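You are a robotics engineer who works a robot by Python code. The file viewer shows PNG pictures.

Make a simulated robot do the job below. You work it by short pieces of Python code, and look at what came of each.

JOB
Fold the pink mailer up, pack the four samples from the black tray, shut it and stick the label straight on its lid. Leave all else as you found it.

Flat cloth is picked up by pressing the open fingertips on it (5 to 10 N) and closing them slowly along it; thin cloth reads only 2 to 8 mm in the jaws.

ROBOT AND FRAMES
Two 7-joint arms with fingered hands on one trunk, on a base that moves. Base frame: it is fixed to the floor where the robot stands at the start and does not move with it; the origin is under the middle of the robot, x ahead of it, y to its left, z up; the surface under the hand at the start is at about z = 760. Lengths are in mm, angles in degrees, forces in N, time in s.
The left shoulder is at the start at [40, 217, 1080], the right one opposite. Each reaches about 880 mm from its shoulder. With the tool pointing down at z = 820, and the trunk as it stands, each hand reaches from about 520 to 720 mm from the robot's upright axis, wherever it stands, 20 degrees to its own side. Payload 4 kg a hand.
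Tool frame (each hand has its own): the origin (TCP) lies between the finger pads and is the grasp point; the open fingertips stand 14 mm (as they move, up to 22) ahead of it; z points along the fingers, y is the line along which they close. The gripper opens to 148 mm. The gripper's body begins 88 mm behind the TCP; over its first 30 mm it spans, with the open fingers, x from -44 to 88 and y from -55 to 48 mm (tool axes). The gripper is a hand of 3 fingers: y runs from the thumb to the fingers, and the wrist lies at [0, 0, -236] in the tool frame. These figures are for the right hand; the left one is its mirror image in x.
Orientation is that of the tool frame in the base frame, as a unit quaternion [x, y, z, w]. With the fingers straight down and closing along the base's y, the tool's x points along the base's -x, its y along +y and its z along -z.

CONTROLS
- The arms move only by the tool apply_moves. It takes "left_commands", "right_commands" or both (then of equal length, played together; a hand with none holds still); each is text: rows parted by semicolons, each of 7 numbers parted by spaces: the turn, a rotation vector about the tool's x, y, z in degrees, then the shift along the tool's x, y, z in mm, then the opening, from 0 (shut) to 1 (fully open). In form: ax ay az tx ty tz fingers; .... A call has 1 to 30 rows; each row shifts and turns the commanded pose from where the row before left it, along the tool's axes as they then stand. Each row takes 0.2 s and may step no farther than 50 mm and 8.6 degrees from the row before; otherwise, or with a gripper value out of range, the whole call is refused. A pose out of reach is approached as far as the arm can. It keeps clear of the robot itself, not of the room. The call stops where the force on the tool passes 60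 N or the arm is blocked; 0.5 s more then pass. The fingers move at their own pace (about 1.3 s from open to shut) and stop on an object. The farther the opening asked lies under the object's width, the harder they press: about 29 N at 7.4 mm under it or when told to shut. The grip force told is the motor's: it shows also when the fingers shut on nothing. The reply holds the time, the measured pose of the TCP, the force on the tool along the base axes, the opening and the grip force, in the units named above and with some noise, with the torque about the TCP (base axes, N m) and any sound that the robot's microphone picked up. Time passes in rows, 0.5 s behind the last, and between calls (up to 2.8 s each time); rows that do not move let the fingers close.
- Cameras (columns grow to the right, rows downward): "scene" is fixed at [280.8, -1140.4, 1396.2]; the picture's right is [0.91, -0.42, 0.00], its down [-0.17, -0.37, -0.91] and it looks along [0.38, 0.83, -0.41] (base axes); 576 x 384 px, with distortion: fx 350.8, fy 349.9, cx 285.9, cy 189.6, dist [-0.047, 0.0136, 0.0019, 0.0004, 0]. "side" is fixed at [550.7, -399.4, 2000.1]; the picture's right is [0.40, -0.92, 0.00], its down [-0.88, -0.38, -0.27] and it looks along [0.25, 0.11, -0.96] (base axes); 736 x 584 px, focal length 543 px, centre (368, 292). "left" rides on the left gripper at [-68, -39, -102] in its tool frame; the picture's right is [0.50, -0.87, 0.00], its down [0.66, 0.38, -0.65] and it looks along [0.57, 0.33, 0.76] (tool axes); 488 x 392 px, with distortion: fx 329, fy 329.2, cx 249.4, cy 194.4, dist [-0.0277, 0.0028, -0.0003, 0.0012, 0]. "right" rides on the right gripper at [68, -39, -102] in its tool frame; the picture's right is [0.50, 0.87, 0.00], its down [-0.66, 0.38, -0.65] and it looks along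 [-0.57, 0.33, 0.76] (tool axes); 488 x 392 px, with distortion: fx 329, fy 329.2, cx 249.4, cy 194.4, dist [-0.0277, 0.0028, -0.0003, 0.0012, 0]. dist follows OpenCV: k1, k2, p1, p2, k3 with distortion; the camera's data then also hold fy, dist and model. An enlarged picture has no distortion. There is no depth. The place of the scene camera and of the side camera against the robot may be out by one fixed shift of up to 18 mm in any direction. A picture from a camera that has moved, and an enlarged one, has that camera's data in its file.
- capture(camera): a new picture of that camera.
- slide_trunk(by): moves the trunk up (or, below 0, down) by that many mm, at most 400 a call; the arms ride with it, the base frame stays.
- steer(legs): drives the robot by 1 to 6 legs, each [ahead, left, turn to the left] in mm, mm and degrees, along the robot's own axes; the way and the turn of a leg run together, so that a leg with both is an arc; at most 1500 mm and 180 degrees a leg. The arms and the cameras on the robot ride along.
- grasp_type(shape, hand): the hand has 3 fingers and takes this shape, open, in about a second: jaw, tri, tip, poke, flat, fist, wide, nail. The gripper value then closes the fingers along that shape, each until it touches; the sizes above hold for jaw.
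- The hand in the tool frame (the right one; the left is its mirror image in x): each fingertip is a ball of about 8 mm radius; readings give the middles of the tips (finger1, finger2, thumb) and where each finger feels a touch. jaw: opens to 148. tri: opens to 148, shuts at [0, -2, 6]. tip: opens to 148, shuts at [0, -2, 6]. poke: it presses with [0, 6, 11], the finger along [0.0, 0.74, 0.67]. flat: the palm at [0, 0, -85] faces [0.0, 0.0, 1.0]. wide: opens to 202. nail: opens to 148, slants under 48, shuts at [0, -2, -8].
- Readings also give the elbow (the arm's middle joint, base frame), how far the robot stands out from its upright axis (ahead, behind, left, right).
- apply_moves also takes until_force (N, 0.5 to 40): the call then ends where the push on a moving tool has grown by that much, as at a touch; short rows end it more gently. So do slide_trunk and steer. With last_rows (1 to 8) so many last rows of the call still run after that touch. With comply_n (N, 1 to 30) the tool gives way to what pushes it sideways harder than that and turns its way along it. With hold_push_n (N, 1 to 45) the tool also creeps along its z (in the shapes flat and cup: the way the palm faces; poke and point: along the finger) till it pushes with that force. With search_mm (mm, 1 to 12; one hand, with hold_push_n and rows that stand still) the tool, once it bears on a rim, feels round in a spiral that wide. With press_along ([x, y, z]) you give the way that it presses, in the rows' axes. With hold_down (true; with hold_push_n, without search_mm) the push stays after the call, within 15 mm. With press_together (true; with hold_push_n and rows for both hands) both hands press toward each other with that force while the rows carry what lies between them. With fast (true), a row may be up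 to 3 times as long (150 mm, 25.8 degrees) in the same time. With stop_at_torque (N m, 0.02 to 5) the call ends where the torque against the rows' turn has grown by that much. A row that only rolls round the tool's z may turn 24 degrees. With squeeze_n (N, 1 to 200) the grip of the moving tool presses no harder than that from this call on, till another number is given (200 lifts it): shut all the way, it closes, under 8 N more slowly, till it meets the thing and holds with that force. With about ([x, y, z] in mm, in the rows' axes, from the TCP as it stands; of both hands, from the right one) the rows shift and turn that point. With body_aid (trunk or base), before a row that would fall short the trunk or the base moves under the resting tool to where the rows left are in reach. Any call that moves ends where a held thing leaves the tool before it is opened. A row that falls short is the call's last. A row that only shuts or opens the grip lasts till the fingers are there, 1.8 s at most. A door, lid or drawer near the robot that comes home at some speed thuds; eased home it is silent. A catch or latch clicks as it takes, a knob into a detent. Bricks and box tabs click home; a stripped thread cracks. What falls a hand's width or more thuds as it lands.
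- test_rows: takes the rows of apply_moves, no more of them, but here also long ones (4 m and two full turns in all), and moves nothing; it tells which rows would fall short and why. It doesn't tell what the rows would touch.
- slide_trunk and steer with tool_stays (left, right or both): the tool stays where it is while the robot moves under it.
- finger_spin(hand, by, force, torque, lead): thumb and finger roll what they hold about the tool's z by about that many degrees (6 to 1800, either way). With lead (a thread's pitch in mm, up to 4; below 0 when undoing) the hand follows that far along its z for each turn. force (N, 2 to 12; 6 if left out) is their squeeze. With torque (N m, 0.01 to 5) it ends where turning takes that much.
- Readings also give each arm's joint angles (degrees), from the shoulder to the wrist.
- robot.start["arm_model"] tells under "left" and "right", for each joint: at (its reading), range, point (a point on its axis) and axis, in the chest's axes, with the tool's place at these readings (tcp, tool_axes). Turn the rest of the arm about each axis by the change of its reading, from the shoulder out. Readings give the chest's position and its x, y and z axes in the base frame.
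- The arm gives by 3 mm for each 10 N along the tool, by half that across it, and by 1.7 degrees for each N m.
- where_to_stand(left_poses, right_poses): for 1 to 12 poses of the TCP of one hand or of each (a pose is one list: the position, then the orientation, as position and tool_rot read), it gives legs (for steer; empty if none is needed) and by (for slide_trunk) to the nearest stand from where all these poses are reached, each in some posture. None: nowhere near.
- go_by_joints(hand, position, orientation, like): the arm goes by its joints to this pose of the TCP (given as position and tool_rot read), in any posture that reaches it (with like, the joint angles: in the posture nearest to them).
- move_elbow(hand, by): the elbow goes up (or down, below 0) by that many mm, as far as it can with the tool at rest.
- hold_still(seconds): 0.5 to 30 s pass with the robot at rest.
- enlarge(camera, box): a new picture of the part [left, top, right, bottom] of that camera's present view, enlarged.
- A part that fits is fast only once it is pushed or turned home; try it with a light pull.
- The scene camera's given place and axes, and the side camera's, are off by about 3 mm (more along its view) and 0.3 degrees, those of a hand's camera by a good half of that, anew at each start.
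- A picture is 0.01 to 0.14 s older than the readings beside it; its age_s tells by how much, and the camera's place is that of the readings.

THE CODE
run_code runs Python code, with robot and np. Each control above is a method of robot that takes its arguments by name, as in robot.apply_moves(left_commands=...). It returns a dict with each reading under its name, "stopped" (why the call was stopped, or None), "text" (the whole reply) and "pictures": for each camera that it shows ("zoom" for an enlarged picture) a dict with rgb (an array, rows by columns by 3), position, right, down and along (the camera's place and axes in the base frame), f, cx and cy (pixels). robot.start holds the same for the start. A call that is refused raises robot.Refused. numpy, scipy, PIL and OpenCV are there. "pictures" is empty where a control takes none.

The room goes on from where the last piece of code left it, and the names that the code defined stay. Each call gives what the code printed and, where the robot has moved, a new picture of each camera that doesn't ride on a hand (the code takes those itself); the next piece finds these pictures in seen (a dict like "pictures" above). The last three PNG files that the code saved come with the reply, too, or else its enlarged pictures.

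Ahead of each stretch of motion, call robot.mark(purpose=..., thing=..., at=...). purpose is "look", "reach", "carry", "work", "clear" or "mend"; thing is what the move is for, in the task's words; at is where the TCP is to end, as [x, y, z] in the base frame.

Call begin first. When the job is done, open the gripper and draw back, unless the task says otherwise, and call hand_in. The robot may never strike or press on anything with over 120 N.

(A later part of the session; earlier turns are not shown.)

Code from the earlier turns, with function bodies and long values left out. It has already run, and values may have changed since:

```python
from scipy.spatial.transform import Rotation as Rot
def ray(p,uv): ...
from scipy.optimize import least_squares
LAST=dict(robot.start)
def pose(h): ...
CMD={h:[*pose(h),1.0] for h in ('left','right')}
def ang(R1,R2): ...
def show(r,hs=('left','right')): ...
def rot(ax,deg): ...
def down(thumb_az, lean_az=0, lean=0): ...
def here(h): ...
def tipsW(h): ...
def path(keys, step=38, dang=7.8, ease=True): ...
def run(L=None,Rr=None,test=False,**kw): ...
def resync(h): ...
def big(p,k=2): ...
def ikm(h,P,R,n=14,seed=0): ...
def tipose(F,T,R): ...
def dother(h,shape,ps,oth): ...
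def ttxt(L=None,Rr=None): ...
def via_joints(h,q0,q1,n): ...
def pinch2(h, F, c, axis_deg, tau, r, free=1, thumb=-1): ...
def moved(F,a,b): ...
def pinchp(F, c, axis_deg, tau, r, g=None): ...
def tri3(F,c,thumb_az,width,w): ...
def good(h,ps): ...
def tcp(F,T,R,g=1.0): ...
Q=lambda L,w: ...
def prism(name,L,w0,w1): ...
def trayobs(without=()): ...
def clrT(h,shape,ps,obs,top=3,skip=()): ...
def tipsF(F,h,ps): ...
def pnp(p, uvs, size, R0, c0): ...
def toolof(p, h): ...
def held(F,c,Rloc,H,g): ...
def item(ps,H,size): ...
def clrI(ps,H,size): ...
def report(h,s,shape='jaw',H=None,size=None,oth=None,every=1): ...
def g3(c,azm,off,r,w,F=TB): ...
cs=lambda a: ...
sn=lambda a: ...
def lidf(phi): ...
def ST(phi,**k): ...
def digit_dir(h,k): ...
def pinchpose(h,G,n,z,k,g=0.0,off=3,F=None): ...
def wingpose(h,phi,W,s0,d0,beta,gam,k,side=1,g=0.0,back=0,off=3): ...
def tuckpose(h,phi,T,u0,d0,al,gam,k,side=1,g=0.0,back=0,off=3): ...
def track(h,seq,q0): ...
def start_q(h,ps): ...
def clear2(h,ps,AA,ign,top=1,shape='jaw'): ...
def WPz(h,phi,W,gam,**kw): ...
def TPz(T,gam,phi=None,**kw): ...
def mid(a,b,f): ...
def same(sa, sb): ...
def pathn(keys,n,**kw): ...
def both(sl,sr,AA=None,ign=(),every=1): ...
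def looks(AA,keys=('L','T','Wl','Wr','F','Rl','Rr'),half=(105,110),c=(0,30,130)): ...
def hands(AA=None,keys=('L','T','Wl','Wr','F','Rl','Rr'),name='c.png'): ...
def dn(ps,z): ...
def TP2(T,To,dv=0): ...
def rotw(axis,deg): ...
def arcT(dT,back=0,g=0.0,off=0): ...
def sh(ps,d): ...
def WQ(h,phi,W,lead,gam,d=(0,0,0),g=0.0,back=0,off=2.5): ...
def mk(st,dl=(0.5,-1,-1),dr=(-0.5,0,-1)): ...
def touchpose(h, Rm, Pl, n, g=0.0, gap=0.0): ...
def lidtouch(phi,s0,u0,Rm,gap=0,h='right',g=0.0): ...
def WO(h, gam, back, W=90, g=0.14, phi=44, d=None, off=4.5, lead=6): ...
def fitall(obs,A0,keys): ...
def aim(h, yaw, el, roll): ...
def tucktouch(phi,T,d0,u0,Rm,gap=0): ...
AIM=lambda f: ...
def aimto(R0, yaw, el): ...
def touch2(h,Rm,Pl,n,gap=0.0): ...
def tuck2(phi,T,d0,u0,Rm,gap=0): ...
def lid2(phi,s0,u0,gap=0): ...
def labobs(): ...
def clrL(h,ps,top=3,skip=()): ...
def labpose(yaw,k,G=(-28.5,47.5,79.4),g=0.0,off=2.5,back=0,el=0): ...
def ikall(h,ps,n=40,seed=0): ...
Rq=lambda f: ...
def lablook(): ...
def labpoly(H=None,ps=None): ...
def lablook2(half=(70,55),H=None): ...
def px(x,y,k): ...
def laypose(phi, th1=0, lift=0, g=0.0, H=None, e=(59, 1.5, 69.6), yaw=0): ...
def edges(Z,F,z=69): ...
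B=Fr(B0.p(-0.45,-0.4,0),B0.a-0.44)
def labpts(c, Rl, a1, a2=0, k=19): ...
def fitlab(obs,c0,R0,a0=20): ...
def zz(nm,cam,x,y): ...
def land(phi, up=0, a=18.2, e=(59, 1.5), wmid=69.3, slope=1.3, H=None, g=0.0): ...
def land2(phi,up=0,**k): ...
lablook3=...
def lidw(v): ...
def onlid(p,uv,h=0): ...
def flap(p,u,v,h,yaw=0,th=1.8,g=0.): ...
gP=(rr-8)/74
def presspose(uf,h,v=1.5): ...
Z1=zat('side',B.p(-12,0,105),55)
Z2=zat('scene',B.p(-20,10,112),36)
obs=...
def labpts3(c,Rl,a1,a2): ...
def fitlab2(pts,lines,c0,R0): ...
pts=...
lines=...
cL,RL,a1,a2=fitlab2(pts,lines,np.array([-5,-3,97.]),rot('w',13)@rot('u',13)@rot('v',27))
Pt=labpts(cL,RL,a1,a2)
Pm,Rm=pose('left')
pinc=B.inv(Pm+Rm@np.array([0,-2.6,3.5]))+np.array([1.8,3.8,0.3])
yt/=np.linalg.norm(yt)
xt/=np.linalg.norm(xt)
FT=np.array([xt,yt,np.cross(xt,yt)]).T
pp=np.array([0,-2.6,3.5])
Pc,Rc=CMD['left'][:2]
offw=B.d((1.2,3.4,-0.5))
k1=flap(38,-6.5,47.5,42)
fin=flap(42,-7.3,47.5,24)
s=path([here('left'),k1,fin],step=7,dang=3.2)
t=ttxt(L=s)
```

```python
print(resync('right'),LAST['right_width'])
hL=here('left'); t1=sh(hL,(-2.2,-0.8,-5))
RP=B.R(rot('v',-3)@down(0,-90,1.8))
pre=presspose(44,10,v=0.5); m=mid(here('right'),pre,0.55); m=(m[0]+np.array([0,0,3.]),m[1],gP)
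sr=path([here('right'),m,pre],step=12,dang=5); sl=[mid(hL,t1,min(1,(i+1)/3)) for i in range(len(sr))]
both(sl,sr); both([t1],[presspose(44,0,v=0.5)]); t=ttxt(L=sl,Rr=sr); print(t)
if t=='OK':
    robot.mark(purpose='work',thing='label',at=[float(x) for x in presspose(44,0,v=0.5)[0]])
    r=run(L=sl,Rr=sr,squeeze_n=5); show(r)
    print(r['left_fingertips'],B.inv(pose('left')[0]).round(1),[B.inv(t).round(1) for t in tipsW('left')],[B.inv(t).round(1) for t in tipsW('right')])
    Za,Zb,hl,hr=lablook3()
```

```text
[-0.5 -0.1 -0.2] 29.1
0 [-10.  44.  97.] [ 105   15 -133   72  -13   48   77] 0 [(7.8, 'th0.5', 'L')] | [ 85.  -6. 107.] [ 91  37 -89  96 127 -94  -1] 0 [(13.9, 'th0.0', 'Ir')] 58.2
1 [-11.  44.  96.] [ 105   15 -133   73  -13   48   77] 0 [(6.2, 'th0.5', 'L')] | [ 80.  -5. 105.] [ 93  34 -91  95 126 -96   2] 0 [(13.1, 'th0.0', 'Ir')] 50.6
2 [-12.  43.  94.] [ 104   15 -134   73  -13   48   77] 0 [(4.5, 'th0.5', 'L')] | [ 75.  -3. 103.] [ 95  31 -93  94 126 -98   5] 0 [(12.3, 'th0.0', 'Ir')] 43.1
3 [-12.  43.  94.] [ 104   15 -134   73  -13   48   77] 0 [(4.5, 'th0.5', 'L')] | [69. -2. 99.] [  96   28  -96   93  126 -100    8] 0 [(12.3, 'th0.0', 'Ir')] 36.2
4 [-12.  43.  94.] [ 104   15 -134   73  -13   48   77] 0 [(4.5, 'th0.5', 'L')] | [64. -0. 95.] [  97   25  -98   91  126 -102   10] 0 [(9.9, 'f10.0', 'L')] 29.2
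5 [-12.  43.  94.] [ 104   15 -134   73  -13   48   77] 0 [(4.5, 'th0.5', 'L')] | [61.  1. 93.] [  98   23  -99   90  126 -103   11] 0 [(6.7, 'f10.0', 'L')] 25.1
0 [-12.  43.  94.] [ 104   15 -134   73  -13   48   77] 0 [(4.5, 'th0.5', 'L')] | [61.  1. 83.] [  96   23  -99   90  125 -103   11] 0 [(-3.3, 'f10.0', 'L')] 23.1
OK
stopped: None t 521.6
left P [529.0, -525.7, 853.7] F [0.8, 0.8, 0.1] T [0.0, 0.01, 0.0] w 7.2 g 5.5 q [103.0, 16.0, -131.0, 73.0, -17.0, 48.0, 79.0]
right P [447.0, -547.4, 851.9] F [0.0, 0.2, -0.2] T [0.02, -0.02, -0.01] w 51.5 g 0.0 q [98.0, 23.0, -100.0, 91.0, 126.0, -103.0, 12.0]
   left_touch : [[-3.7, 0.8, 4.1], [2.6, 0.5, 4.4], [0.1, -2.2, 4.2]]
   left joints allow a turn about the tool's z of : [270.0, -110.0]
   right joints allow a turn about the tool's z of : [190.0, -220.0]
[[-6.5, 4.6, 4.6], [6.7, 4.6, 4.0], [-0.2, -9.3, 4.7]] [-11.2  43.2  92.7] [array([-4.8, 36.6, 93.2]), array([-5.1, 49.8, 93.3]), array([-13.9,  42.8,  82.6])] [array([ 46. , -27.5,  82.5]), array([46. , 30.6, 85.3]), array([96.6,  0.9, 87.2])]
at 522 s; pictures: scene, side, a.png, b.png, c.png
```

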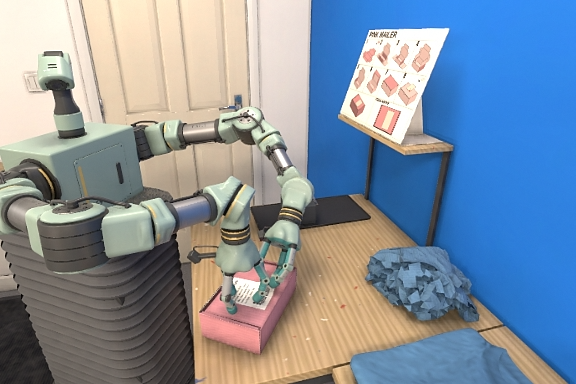

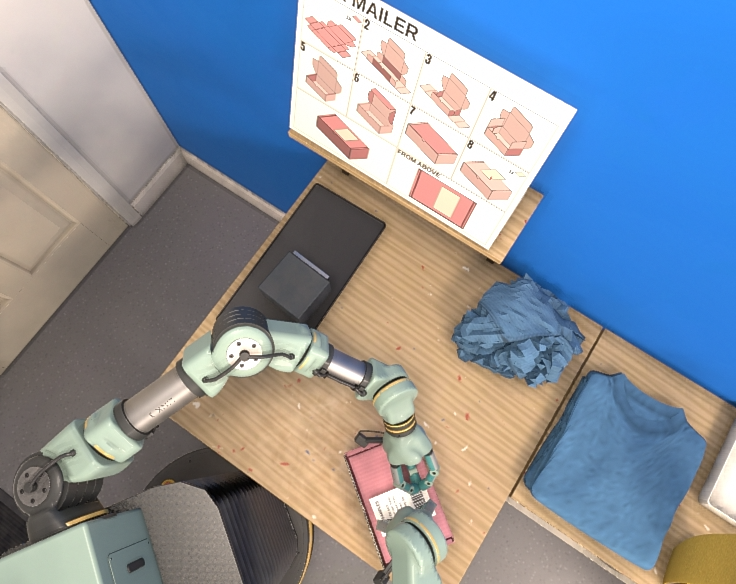

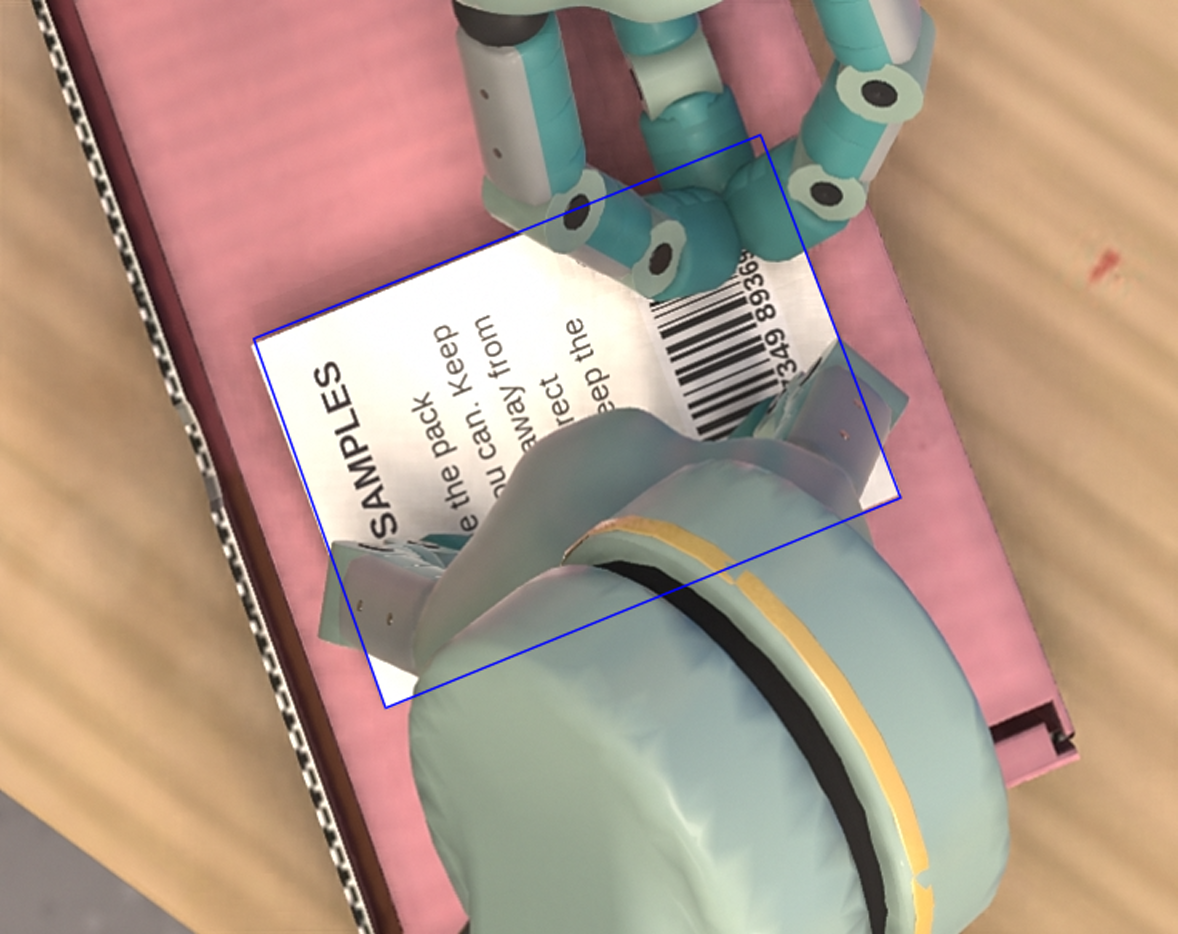

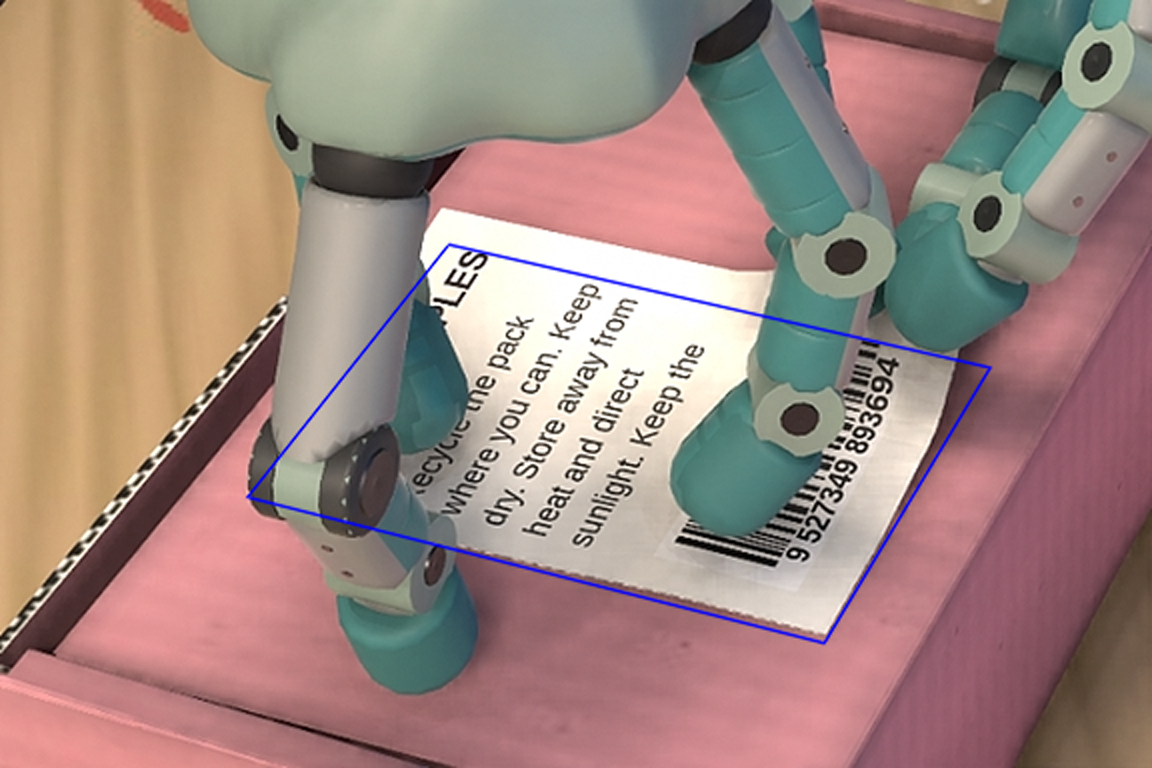

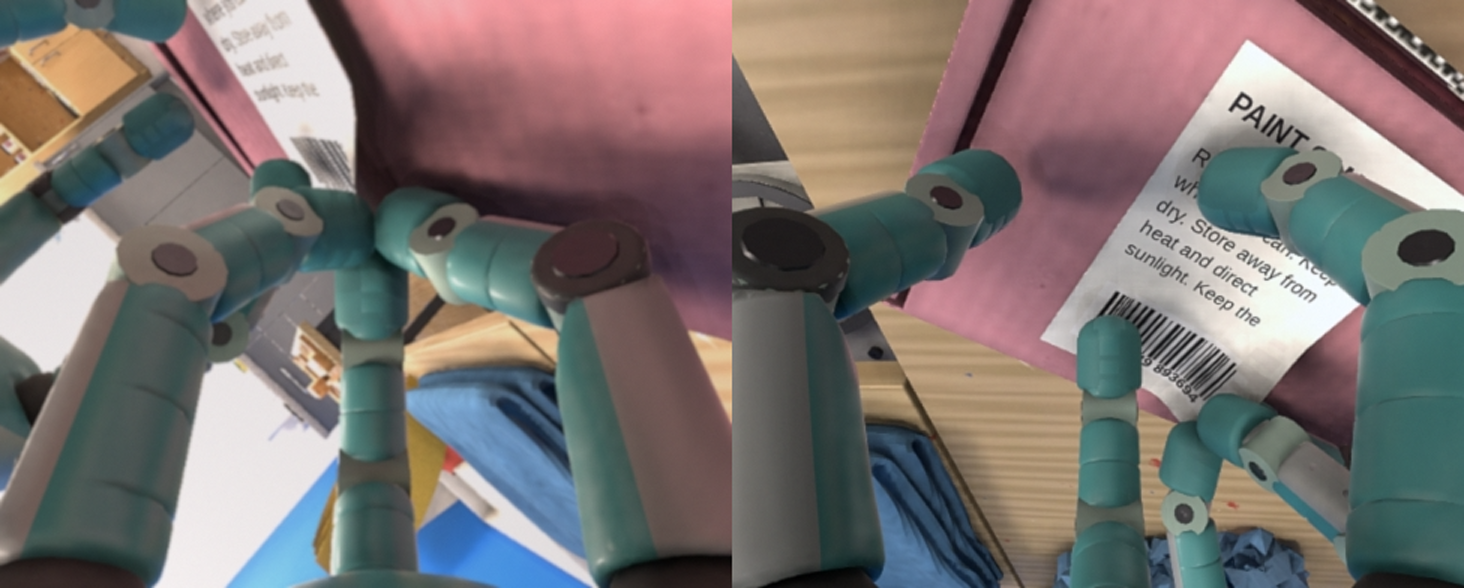

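```python
robot.mark(purpose='work',thing='label',at=[float(x) for x in presspose(44,0,v=0.5)[0]])
hR=here('right'); d1=sh(hR,(0,0,-3)); 
r=run(Rr=[d1]*8,hold_push_n=20,hold_down=True,squeeze_n=200); show(r)
print([B.inv(t).round(1) for t in tipsW('left')],[B.inv(t).round(1) for t in tipsW('right')])
Za,Zb,hl,hr=lablook3()
```

```text
stopped: None t 523.3
left P [528.5, -526.0, 853.8] F [0.9, -1.0, 0.8] T [-0.04, -0.03, 0.02] w 7.3 g 5.0 q [103.0, 16.0, -131.0, 72.0, -17.0, 49.0, 79.0]
right P [449.2, -545.2, 845.7] F [-3.0, 0.8, 20.8] T [0.33, -0.15, 0.07] w 52.4 g 0.1 q [96.0, 23.0, -99.0, 90.0, 125.0, -102.0, 11.0]
   left_mean force : [1.28, -0.95, 0.22]
   left_touch : [None, [4.2, 1.5, 3.9], [-0.3, -1.5, 3.9]]
   right_mean force : [-1.39, 1.0, 16.51]
   right_still pressing with : 20
   right_touch : [[27.3, 19.1, 15.0], [-26.0, 20.1, 15.3], None]
   right joints allow a turn about the tool's z of : [190.0, -210.0]
[array([-5. , 37.2, 93.9]), array([-4.5, 49.7, 93.4]), array([-12.4,  43.1,  84. ])] [array([ 43.5, -28. ,  78.5]), array([44.1, 31. , 80.4]), array([93.4,  0.9, 80.4])]
at 523 s; pictures: scene, side, a.png, b.png, c.png
```

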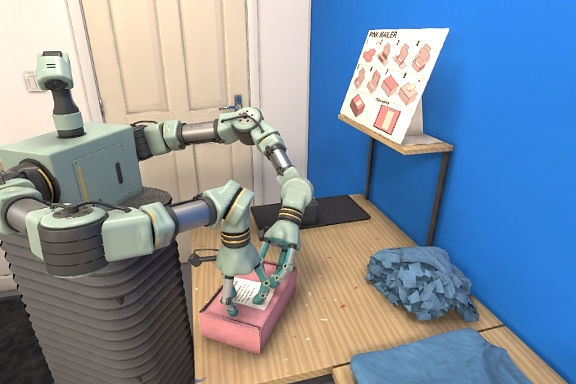

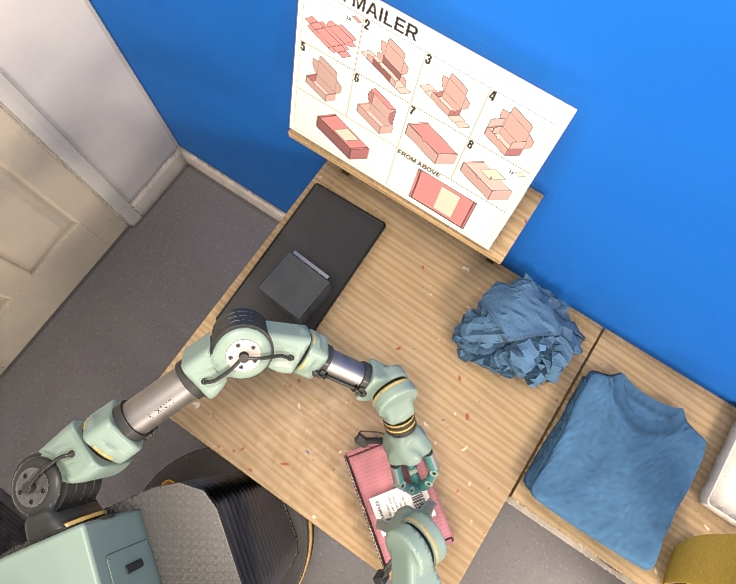

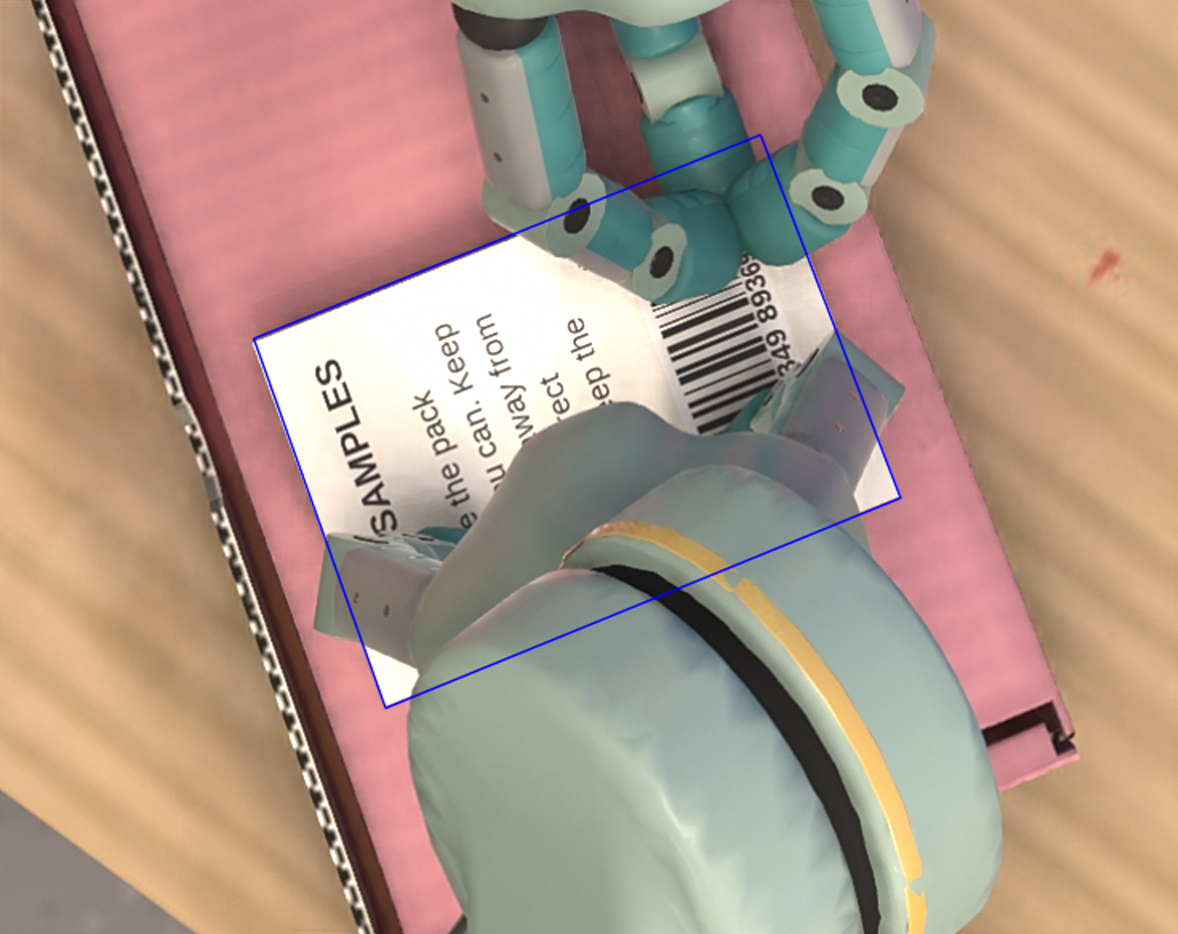

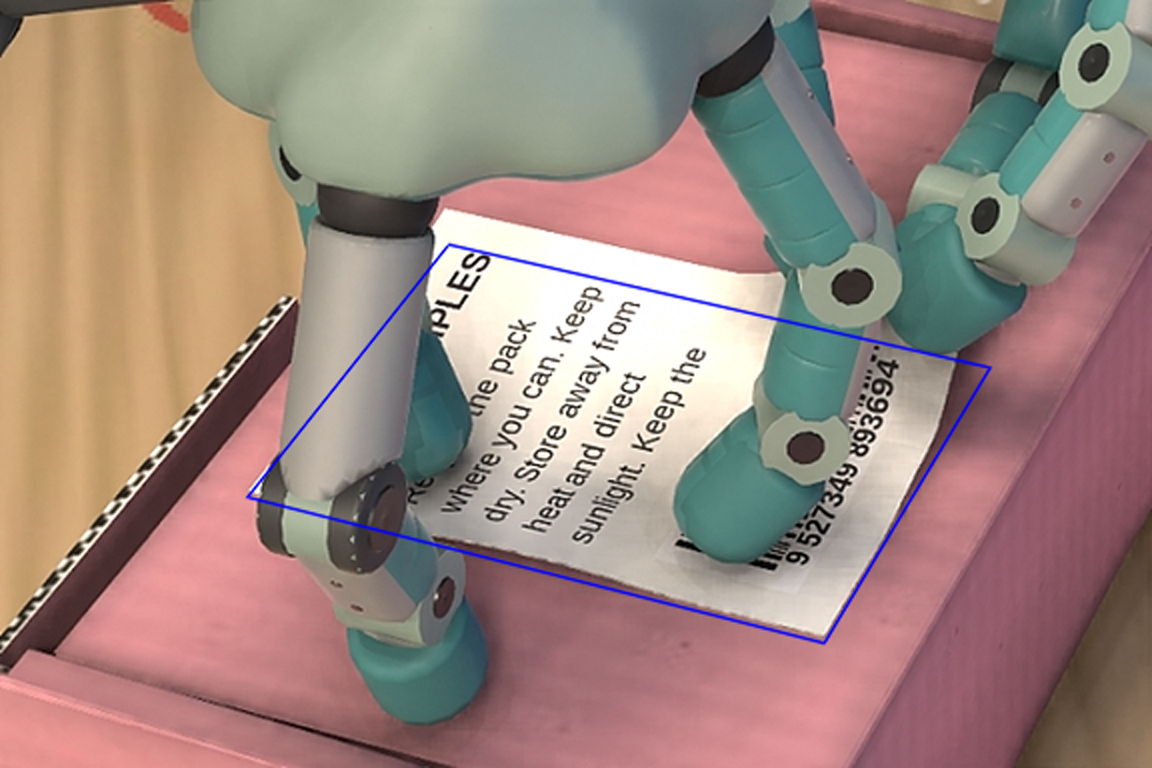

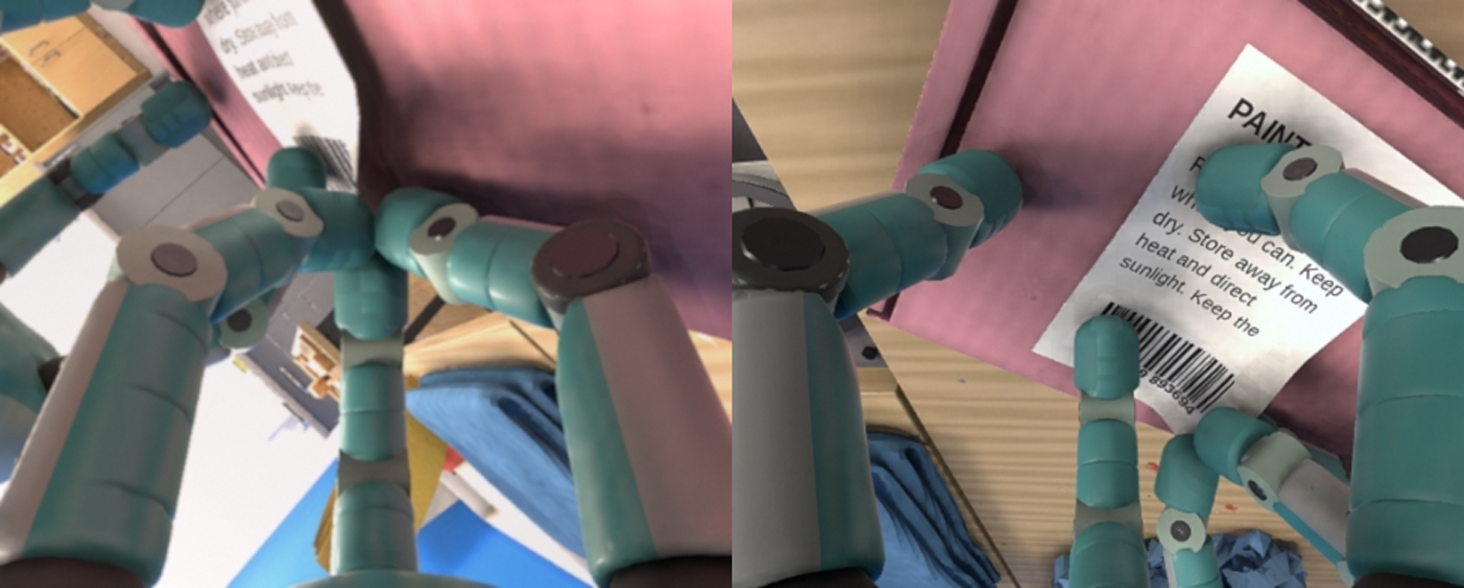

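```python
print(resync('left'))
hL=here('left'); Rl_=hL[1]; ty,tz=Rl_[:,1],Rl_[:,2]
op=[(hL[0]+d*ty,Rl_,g) for d,g in ((3,0.07),(6.5,0.12),(8,0.15),(8,0.15))]
both(op,None); t=ttxt(L=op); print(t)
if t=='OK':
    robot.mark(purpose='clear',thing='label',at=[float(x) for x in op[-1][0]])
    r=run(L=op); show(r)
    print(r['left_fingertips'],[B.inv(t).round(1) for t in tipsW('left')],[B.inv(t).round(1) for t in tipsW('right')])
    Za,Zb,hl,hr=lablook3()
```

```text
[ 0.  -1.1  0.9]
0 [-9. 43. 95.] [ 103   15 -131   71  -17   49   79] 0 [(1.9, 'th0.0', 'L')] | [59.  1. 85.] [  96   23  -99   90  125 -102   10] 0 [(-1.0, 'f10.0', 'L')] 18.1
1 [-6. 43. 98.] [ 103   15 -131   71  -17   49   80] 0 [(1.8, 'th0.0', 'L')] | [59.  1. 85.] [  96   23  -99   90  125 -102   10] 0 [(-1.0, 'f10.0', 'L')] 15.3
2 [-5. 43. 99.] [ 103   15 -131   71  -17   49   80] 0 [(1.3, 'th0.0', 'L')] | [59.  1. 85.] [  96   23  -99   90  125 -102   10] 0 [(-1.0, 'f10.0', 'L')] 13.8
3 [-5. 43. 99.] [ 103   15 -131   71  -17   49   80] 0 [(1.3, 'th0.0', 'L')] | [59.  1. 85.] [  96   23  -99   90  125 -102   10] 0 [(-1.0, 'f10.0', 'L')] 13.8
OK
stopped: None t 524.8
left P [523.6, -529.5, 861.6] F [1.2, 1.5, 1.0] T [0.01, -0.03, 0.01] w 26.8 g 0.0 q [104.0, 16.0, -131.0, 72.0, -17.0, 49.0, 80.0]
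right P [447.1, -546.3, 845.2] F [-4.5, 0.1, 18.2] T [0.35, -0.14, 0.09] w 52.1 g 0.0 q [96.0, 23.0, -99.0, 90.0, 125.0, -102.0, 11.0]
   left_touch : [None, None, [0.0, -15.8, 5.2]]
   right_still pressing with : 20
   right_touch : [[26.5, 20.4, 15.4], [-26.0, 21.2, 15.0], None]
   left joints allow a turn about the tool's z of : [270.0, -110.0]
[[-16.2, 9.2, 5.3], [15.6, 10.1, 5.3], [0.2, -22.9, 5.5]] [array([  5.2,  25.9, 104.2]), array([  6.2,  57.7, 104.3]), array([-15.9,  42. ,  79.9])] [array([ 44.9, -28.5,  76.6]), array([44.6, 28.9, 79. ]), array([95.7,  0.2, 80.1])]
at 525 s; pictures: scene, side, a.png, b.png, c.png
```

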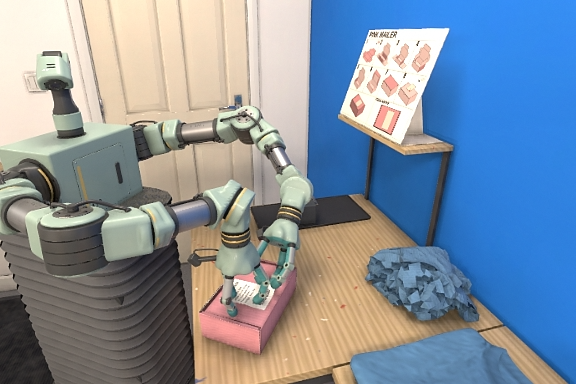

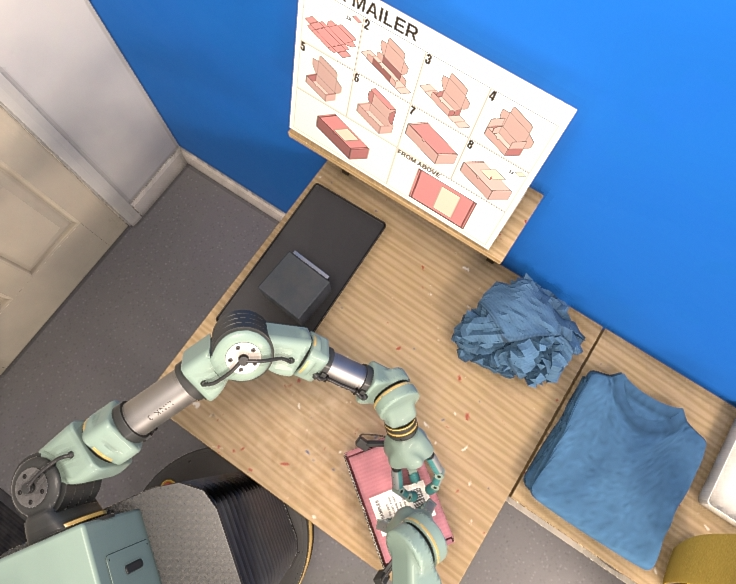

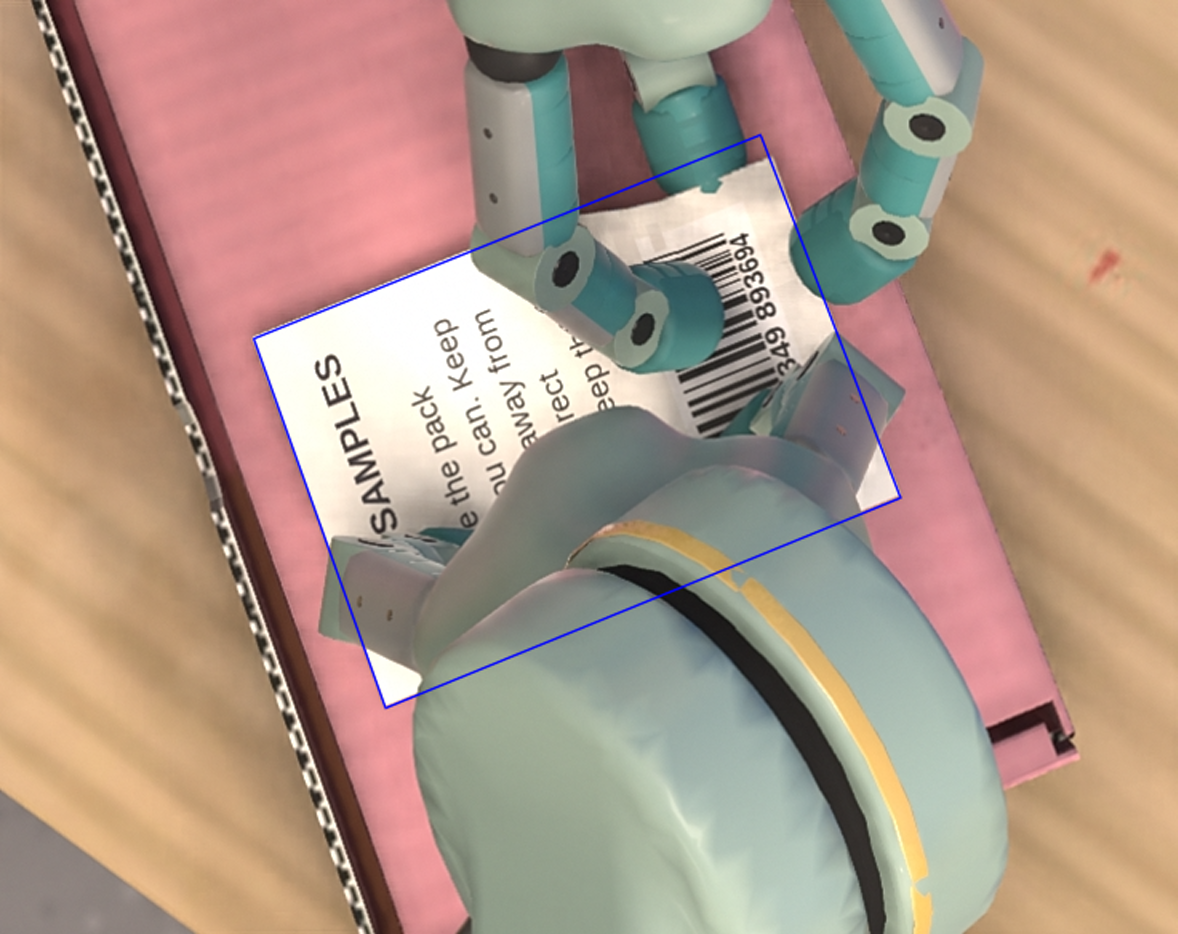

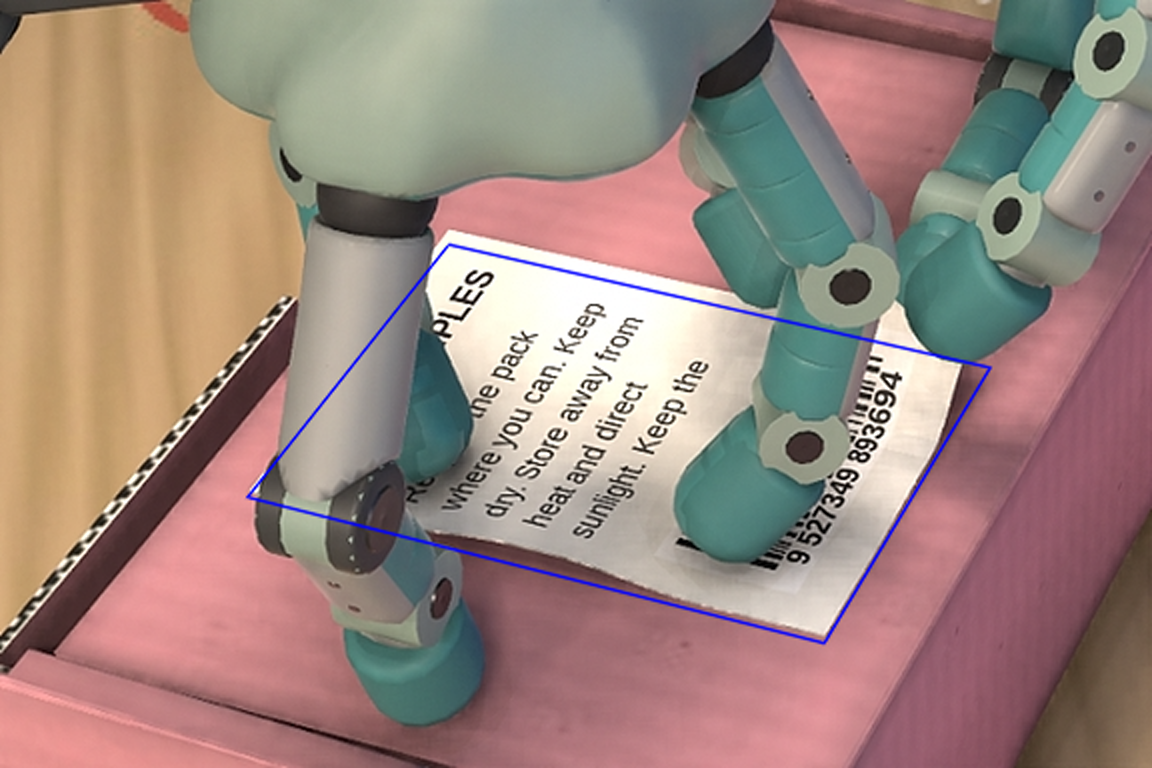

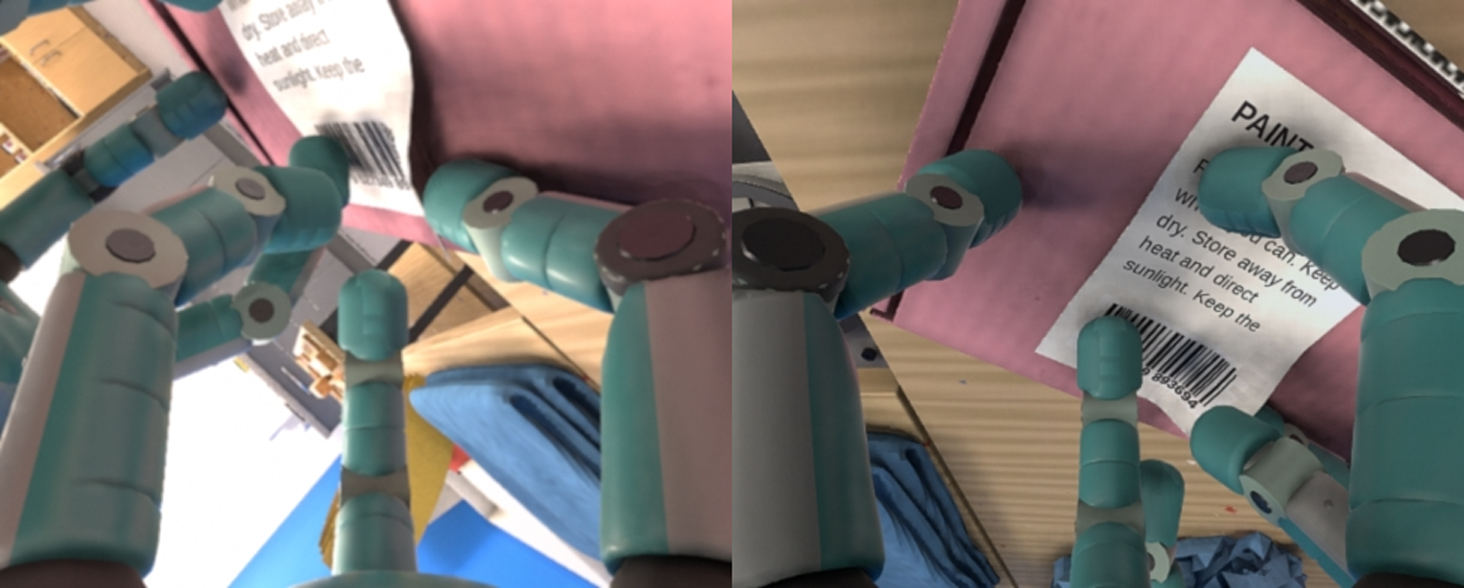

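```python
hL=here('left')
sl=[sh(hL,(-d,0,0.3*d)) for d in (2,4,6,8,10,12)]
robot.mark(purpose='clear',thing='label',at=[float(x) for x in sl[-1][0]])
r=run(L=sl,until_force=5); show(r)
print(r['left_fingertips'],[B.inv(t).round(1) for t in tipsW('left')],[B.inv(t).round(1) for t in tipsW('right')], 'F in B',B.M.T@r['left_ft_force'],B.M.T@r['right_ft_force'])
Za,Zb,hl,hr=lablook3()
```

```text
stopped: stopped in row 5 (left hand): the force on the tool changed by as much as was asked; the commanded pose now lies on the row's line, as far along as the tool got t 526.2
left P [527.1, -527.6, 862.0] F [-0.5, 0.1, -0.3] T [-0.02, 0.02, 0.0] w 23.5 g 0.0 q [103.0, 17.0, -128.0, 72.0, -21.0, 49.0, 82.0]
right P [447.5, -546.0, 845.3] F [-3.3, 0.9, 19.1] T [0.25, -0.23, 0.1] w 51.7 g 0.1 q [97.0, 23.0, -99.0, 90.0, 125.0, -102.0, 11.0]
   right_still pressing with : 20
   right_touch : [[26.4, 21.7, 15.0], [-25.7, 20.8, 14.6], None]
   left joints allow a turn about the tool's z of : [270.0, -110.0]
   stopped in row 5 (left hand) : the force on the tool changed by as much as was asked; the commanded pose now lies on the row's line, as far along as the tool got
[[-16.2, 9.2, 5.3], [16.0, 10.3, 6.1], [-0.3, -18.1, 4.7]] [array([  1.4,  26.9, 104.7]), array([  3.1,  59.1, 104.3]), array([-17.1,  42.7,  84.4])] [array([ 43.5, -26.9,  77.3]), array([44. , 28.9, 79.2]), array([95.2,  0.4, 80.2])] F in B [ 0.28751679 -0.42111055 -0.3       ] [ 1.72979208 -2.95090145 19.1       ]
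at 526 s; pictures: scene, side, a.png, b.png, c.png
```

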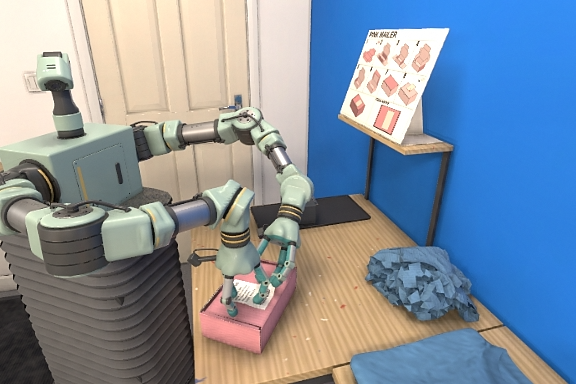

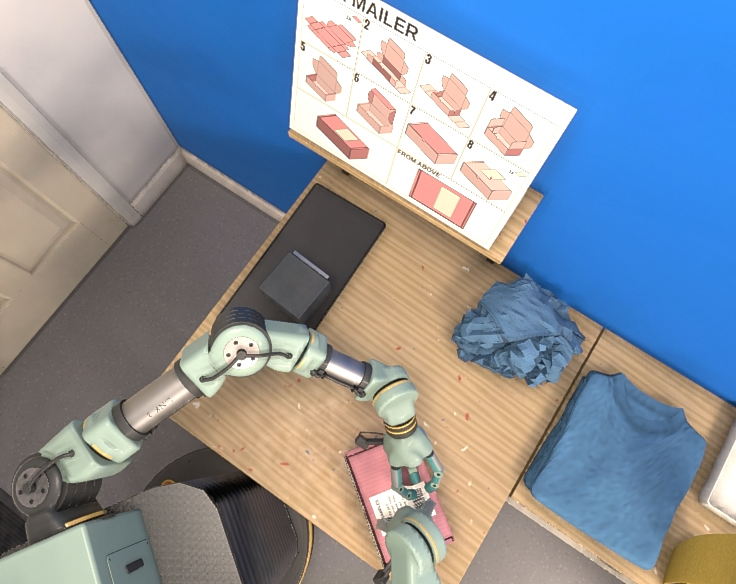

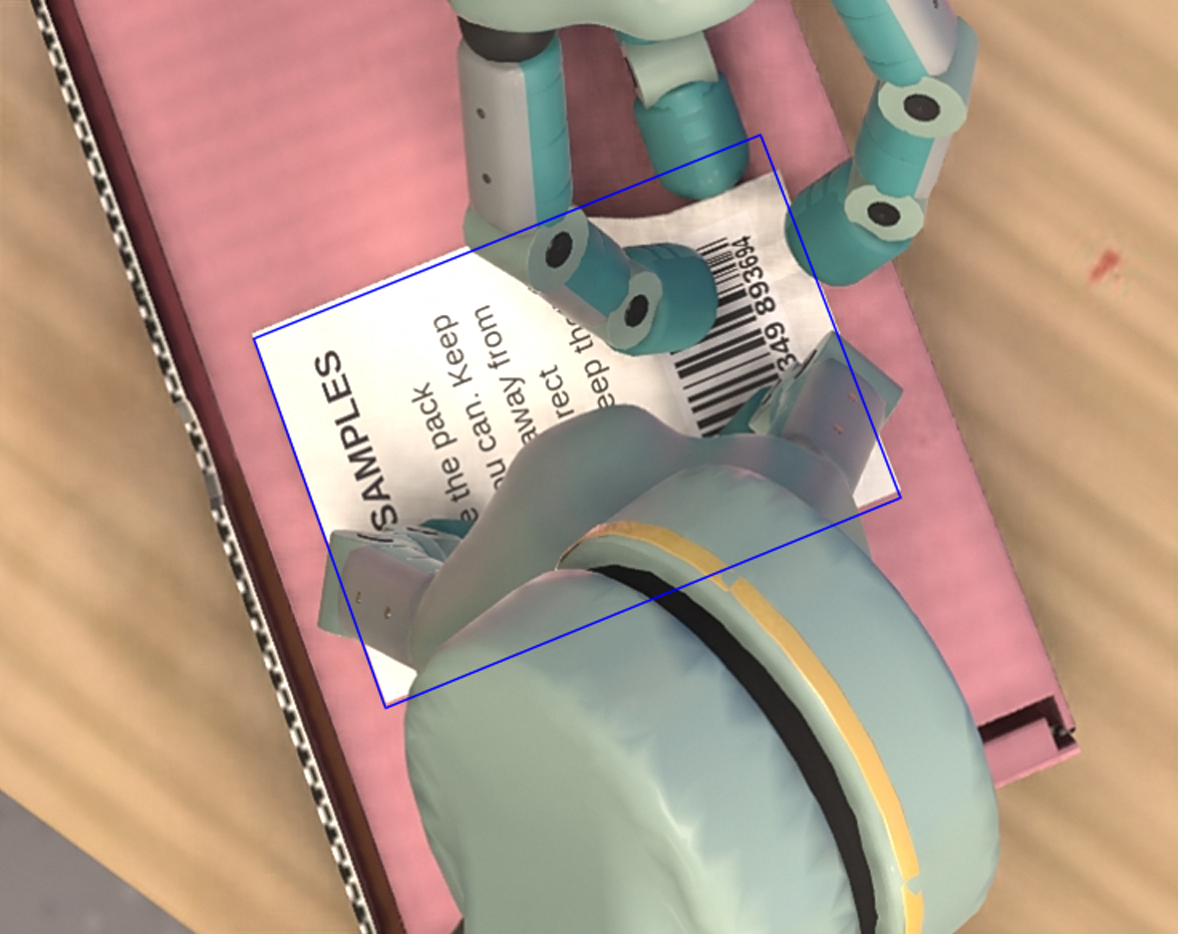

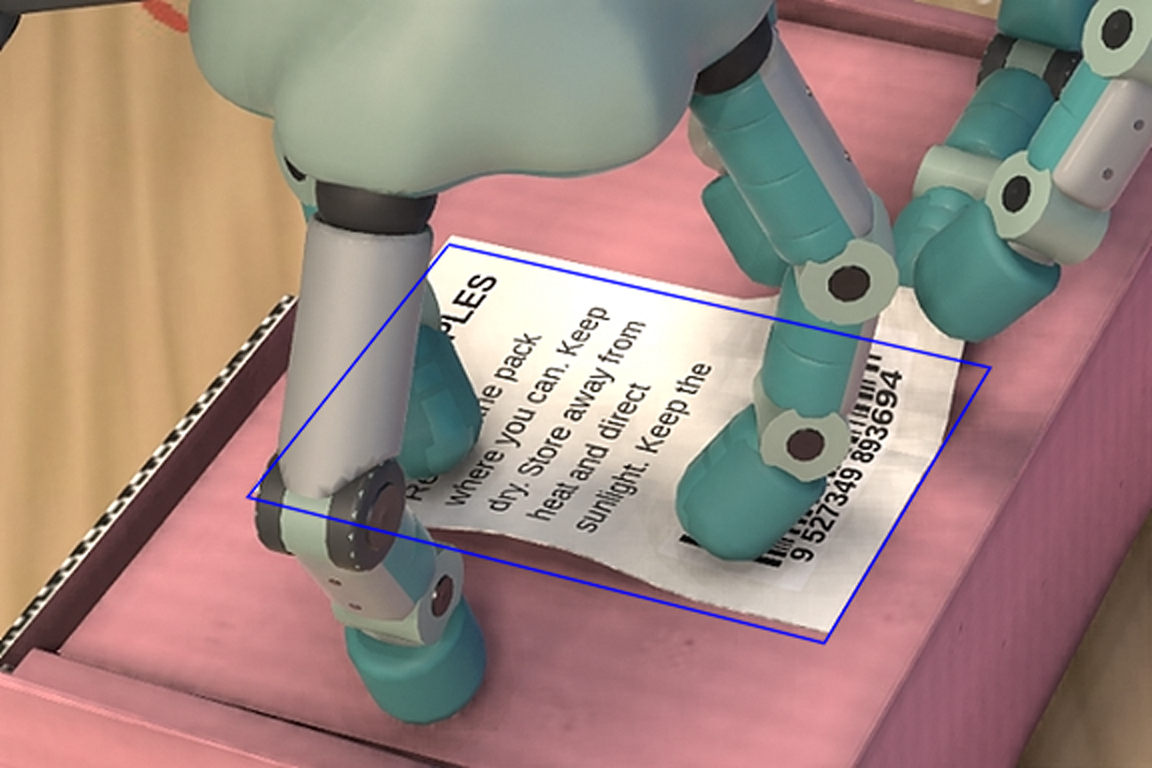

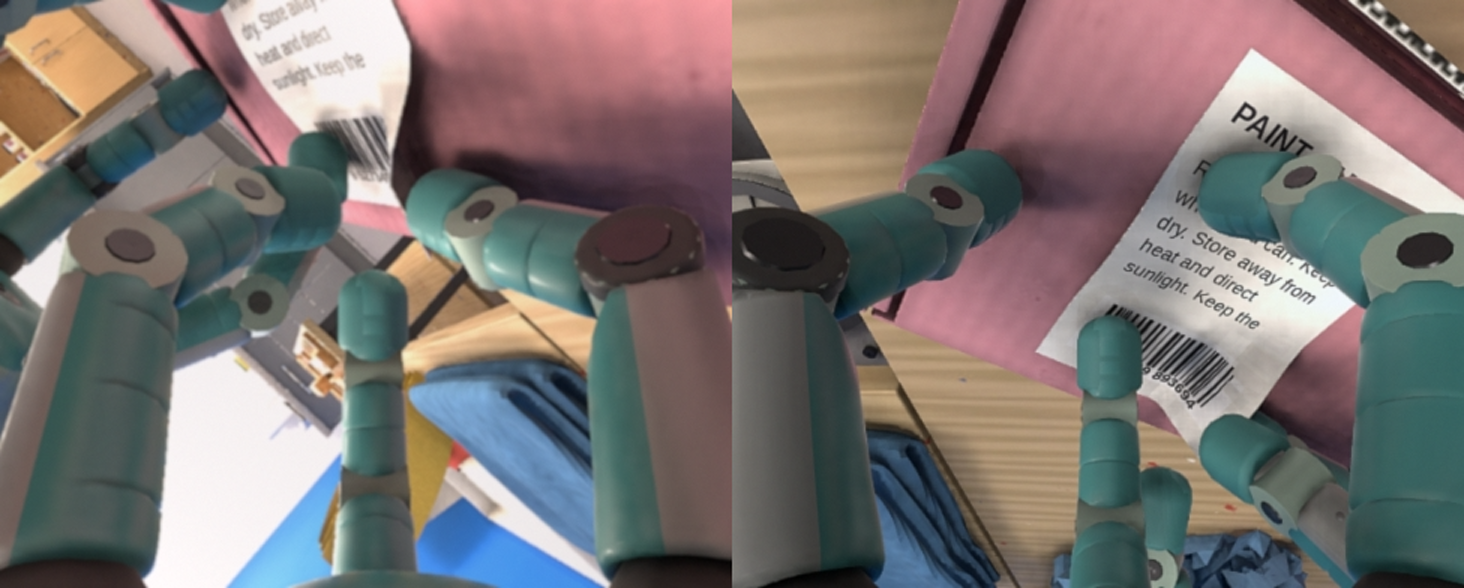

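```python
print(resync('left'))
hL=here('left')
Rrest=flap(32,0,0,0,yaw=14)[1]; restL=(B.p(-235,30,245),Rrest,1.0)
k0=sh(hL,(-12,0,6)); k1=(hL[0]+B.d((-50,0,42)),hL[1],0.25)
sl=path([hL,k0,k1,restL],step=28,dang=5); sl=[sh(hL,(-5,0,2))]+sl
both(sl,None); t=ttxt(L=sl); print(t)
if t=='OK':
    robot.mark(purpose='clear',thing='label',at=[float(x) for x in restL[0]])
    r=run(L=sl,squeeze_n=200); show(r)
    Za,Zb,hl,hr=lablook3()
```

```text
[ 0.2 -1.3 -0.4]
0 [-14.  43. 103.] [ 103   17 -128   72  -21   50   82] 0 [(5.5, 'th0.0', 'L')] | [59.  1. 85.] [  96   23  -99   90  125 -102   11] 0 [(-1.0, 'f10.0', 'L')] 19.7
1 [-30.  43. 115.] [ 105   19 -129   73  -22   52   81] 0 [(15.8, 'th0.0', 'L')] | [59.  1. 85.] [  96   23  -99   90  125 -102   11] 0 [(-1.0, 'f10.0', 'L')] 30.5
2 [-48.  43. 133.] [ 107   21 -129   73  -22   55   81] 0 [(31.8, 'th0.0', 'L')] | [59.  1. 85.] [  96   23  -99   90  125 -102   11] 0 [(-1.0, 'f10.0', 'L')] 46.5
3 [-68.  43. 150.] [ 109   24 -130   75  -23   56   80] 0 [(44.4, 'th0.0', 'L')] | [59.  1. 85.] [  96   23  -99   90  125 -102   11] 0 [(-1.0, 'f10.0', 'L')] 58.5
4 [-88.  42. 165.] [ 110   27 -130   77  -22   56   80] 0 [(53.3, 'th0.0', 'Il')] | [59.  1. 85.] [  96   23  -99   90  125 -102   11] 0 [(-1.0, 'f10.0', 'L')] 70.9
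5 [-110.   41.  180.] [ 112   30 -130   78  -22   57   80] 0 [(63.8, 'th0.0', 'Rl')] | [59.  1. 85.] [  96   23  -99   90  125 -102   11] 0 [(-1.0, 'f10.0', 'L')] 88.2
6 [-131.   40.  194.] [ 114   34 -130   80  -22   57   80] 0 [(80.0, 'th0.0', 'Rl')] | [59.  1. 85.] [  96   23  -99   90  125 -102   11] 0 [(-1.0, 'f10.0', 'L')] 108.4
7 [-153.   38.  207.] [ 115   37 -130   80  -22   58   80] 0 [(99.4, 'th0.0', 'Rl')] | [59.  1. 85.] [  96   23  -99   90  125 -102   11] 0 [(-1.0, 'f10.0', 'L')] 125.1
8 [-176.   36.  219.] [ 117   40 -131   81  -22   59   80] 0 [(120.5, 'th0.0', 'Rl')] | [59.  1. 85.] [  96   23  -99   90  125 -102   11] 0 [(-1.0, 'f10.0', 'L')] 135.9
9 [-199.   34.  231.] [ 118   43 -131   81  -23   61   80] 0 [(142.5, 'th0.0', 'Rl')] | [59.  1. 85.] [  96   23  -99   90  125 -102   11] 0 [(-1.0, 'f10.0', 'L')] 149.7
10 [-223.   31.  241.] [ 119   46 -132   81  -23   63   79] 0 [(163.0, 'th0.0', 'table')] | [59.  1. 85.] [  96   23  -99   90  125 -102   11] 0 [(-1.0, 'f10.0', 'L')] 165.9
11 [-235.   30.  245.] [ 120   47 -132   81  -23   64   79] 0 [(164.3, 'th0.0', 'table')] | [59.  1. 85.] [  96   23  -99   90  125 -102   11] 0 [(-1.0, 'f10.0', 'L')] 174.8
OK
stopped: None t 530.3
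left P [679.7, -360.4, 1005.4] F [-0.2, 0.5, -0.9] T [-0.01, 0.0, 0.0] w 148.1 g 0.1 q [116.0, 50.0, -124.0, 81.0, -31.0, 64.0, 84.0]
right P [448.2, -544.9, 845.5] F [-3.4, 0.4, 21.6] T [0.3, -0.32, 0.03] w 52.1 g 0.0 q [96.0, 23.0, -99.0, 90.0, 125.0, -102.0, 11.0]
   right_still pressing with : 20
   right_touch : [[25.7, 21.2, 14.8], [-25.5, 20.9, 15.4], None]
   left joints allow a turn about the tool's z of : [270.0, -100.0]
at 530 s; pictures: scene, side, a.png, b.png, c.png
```

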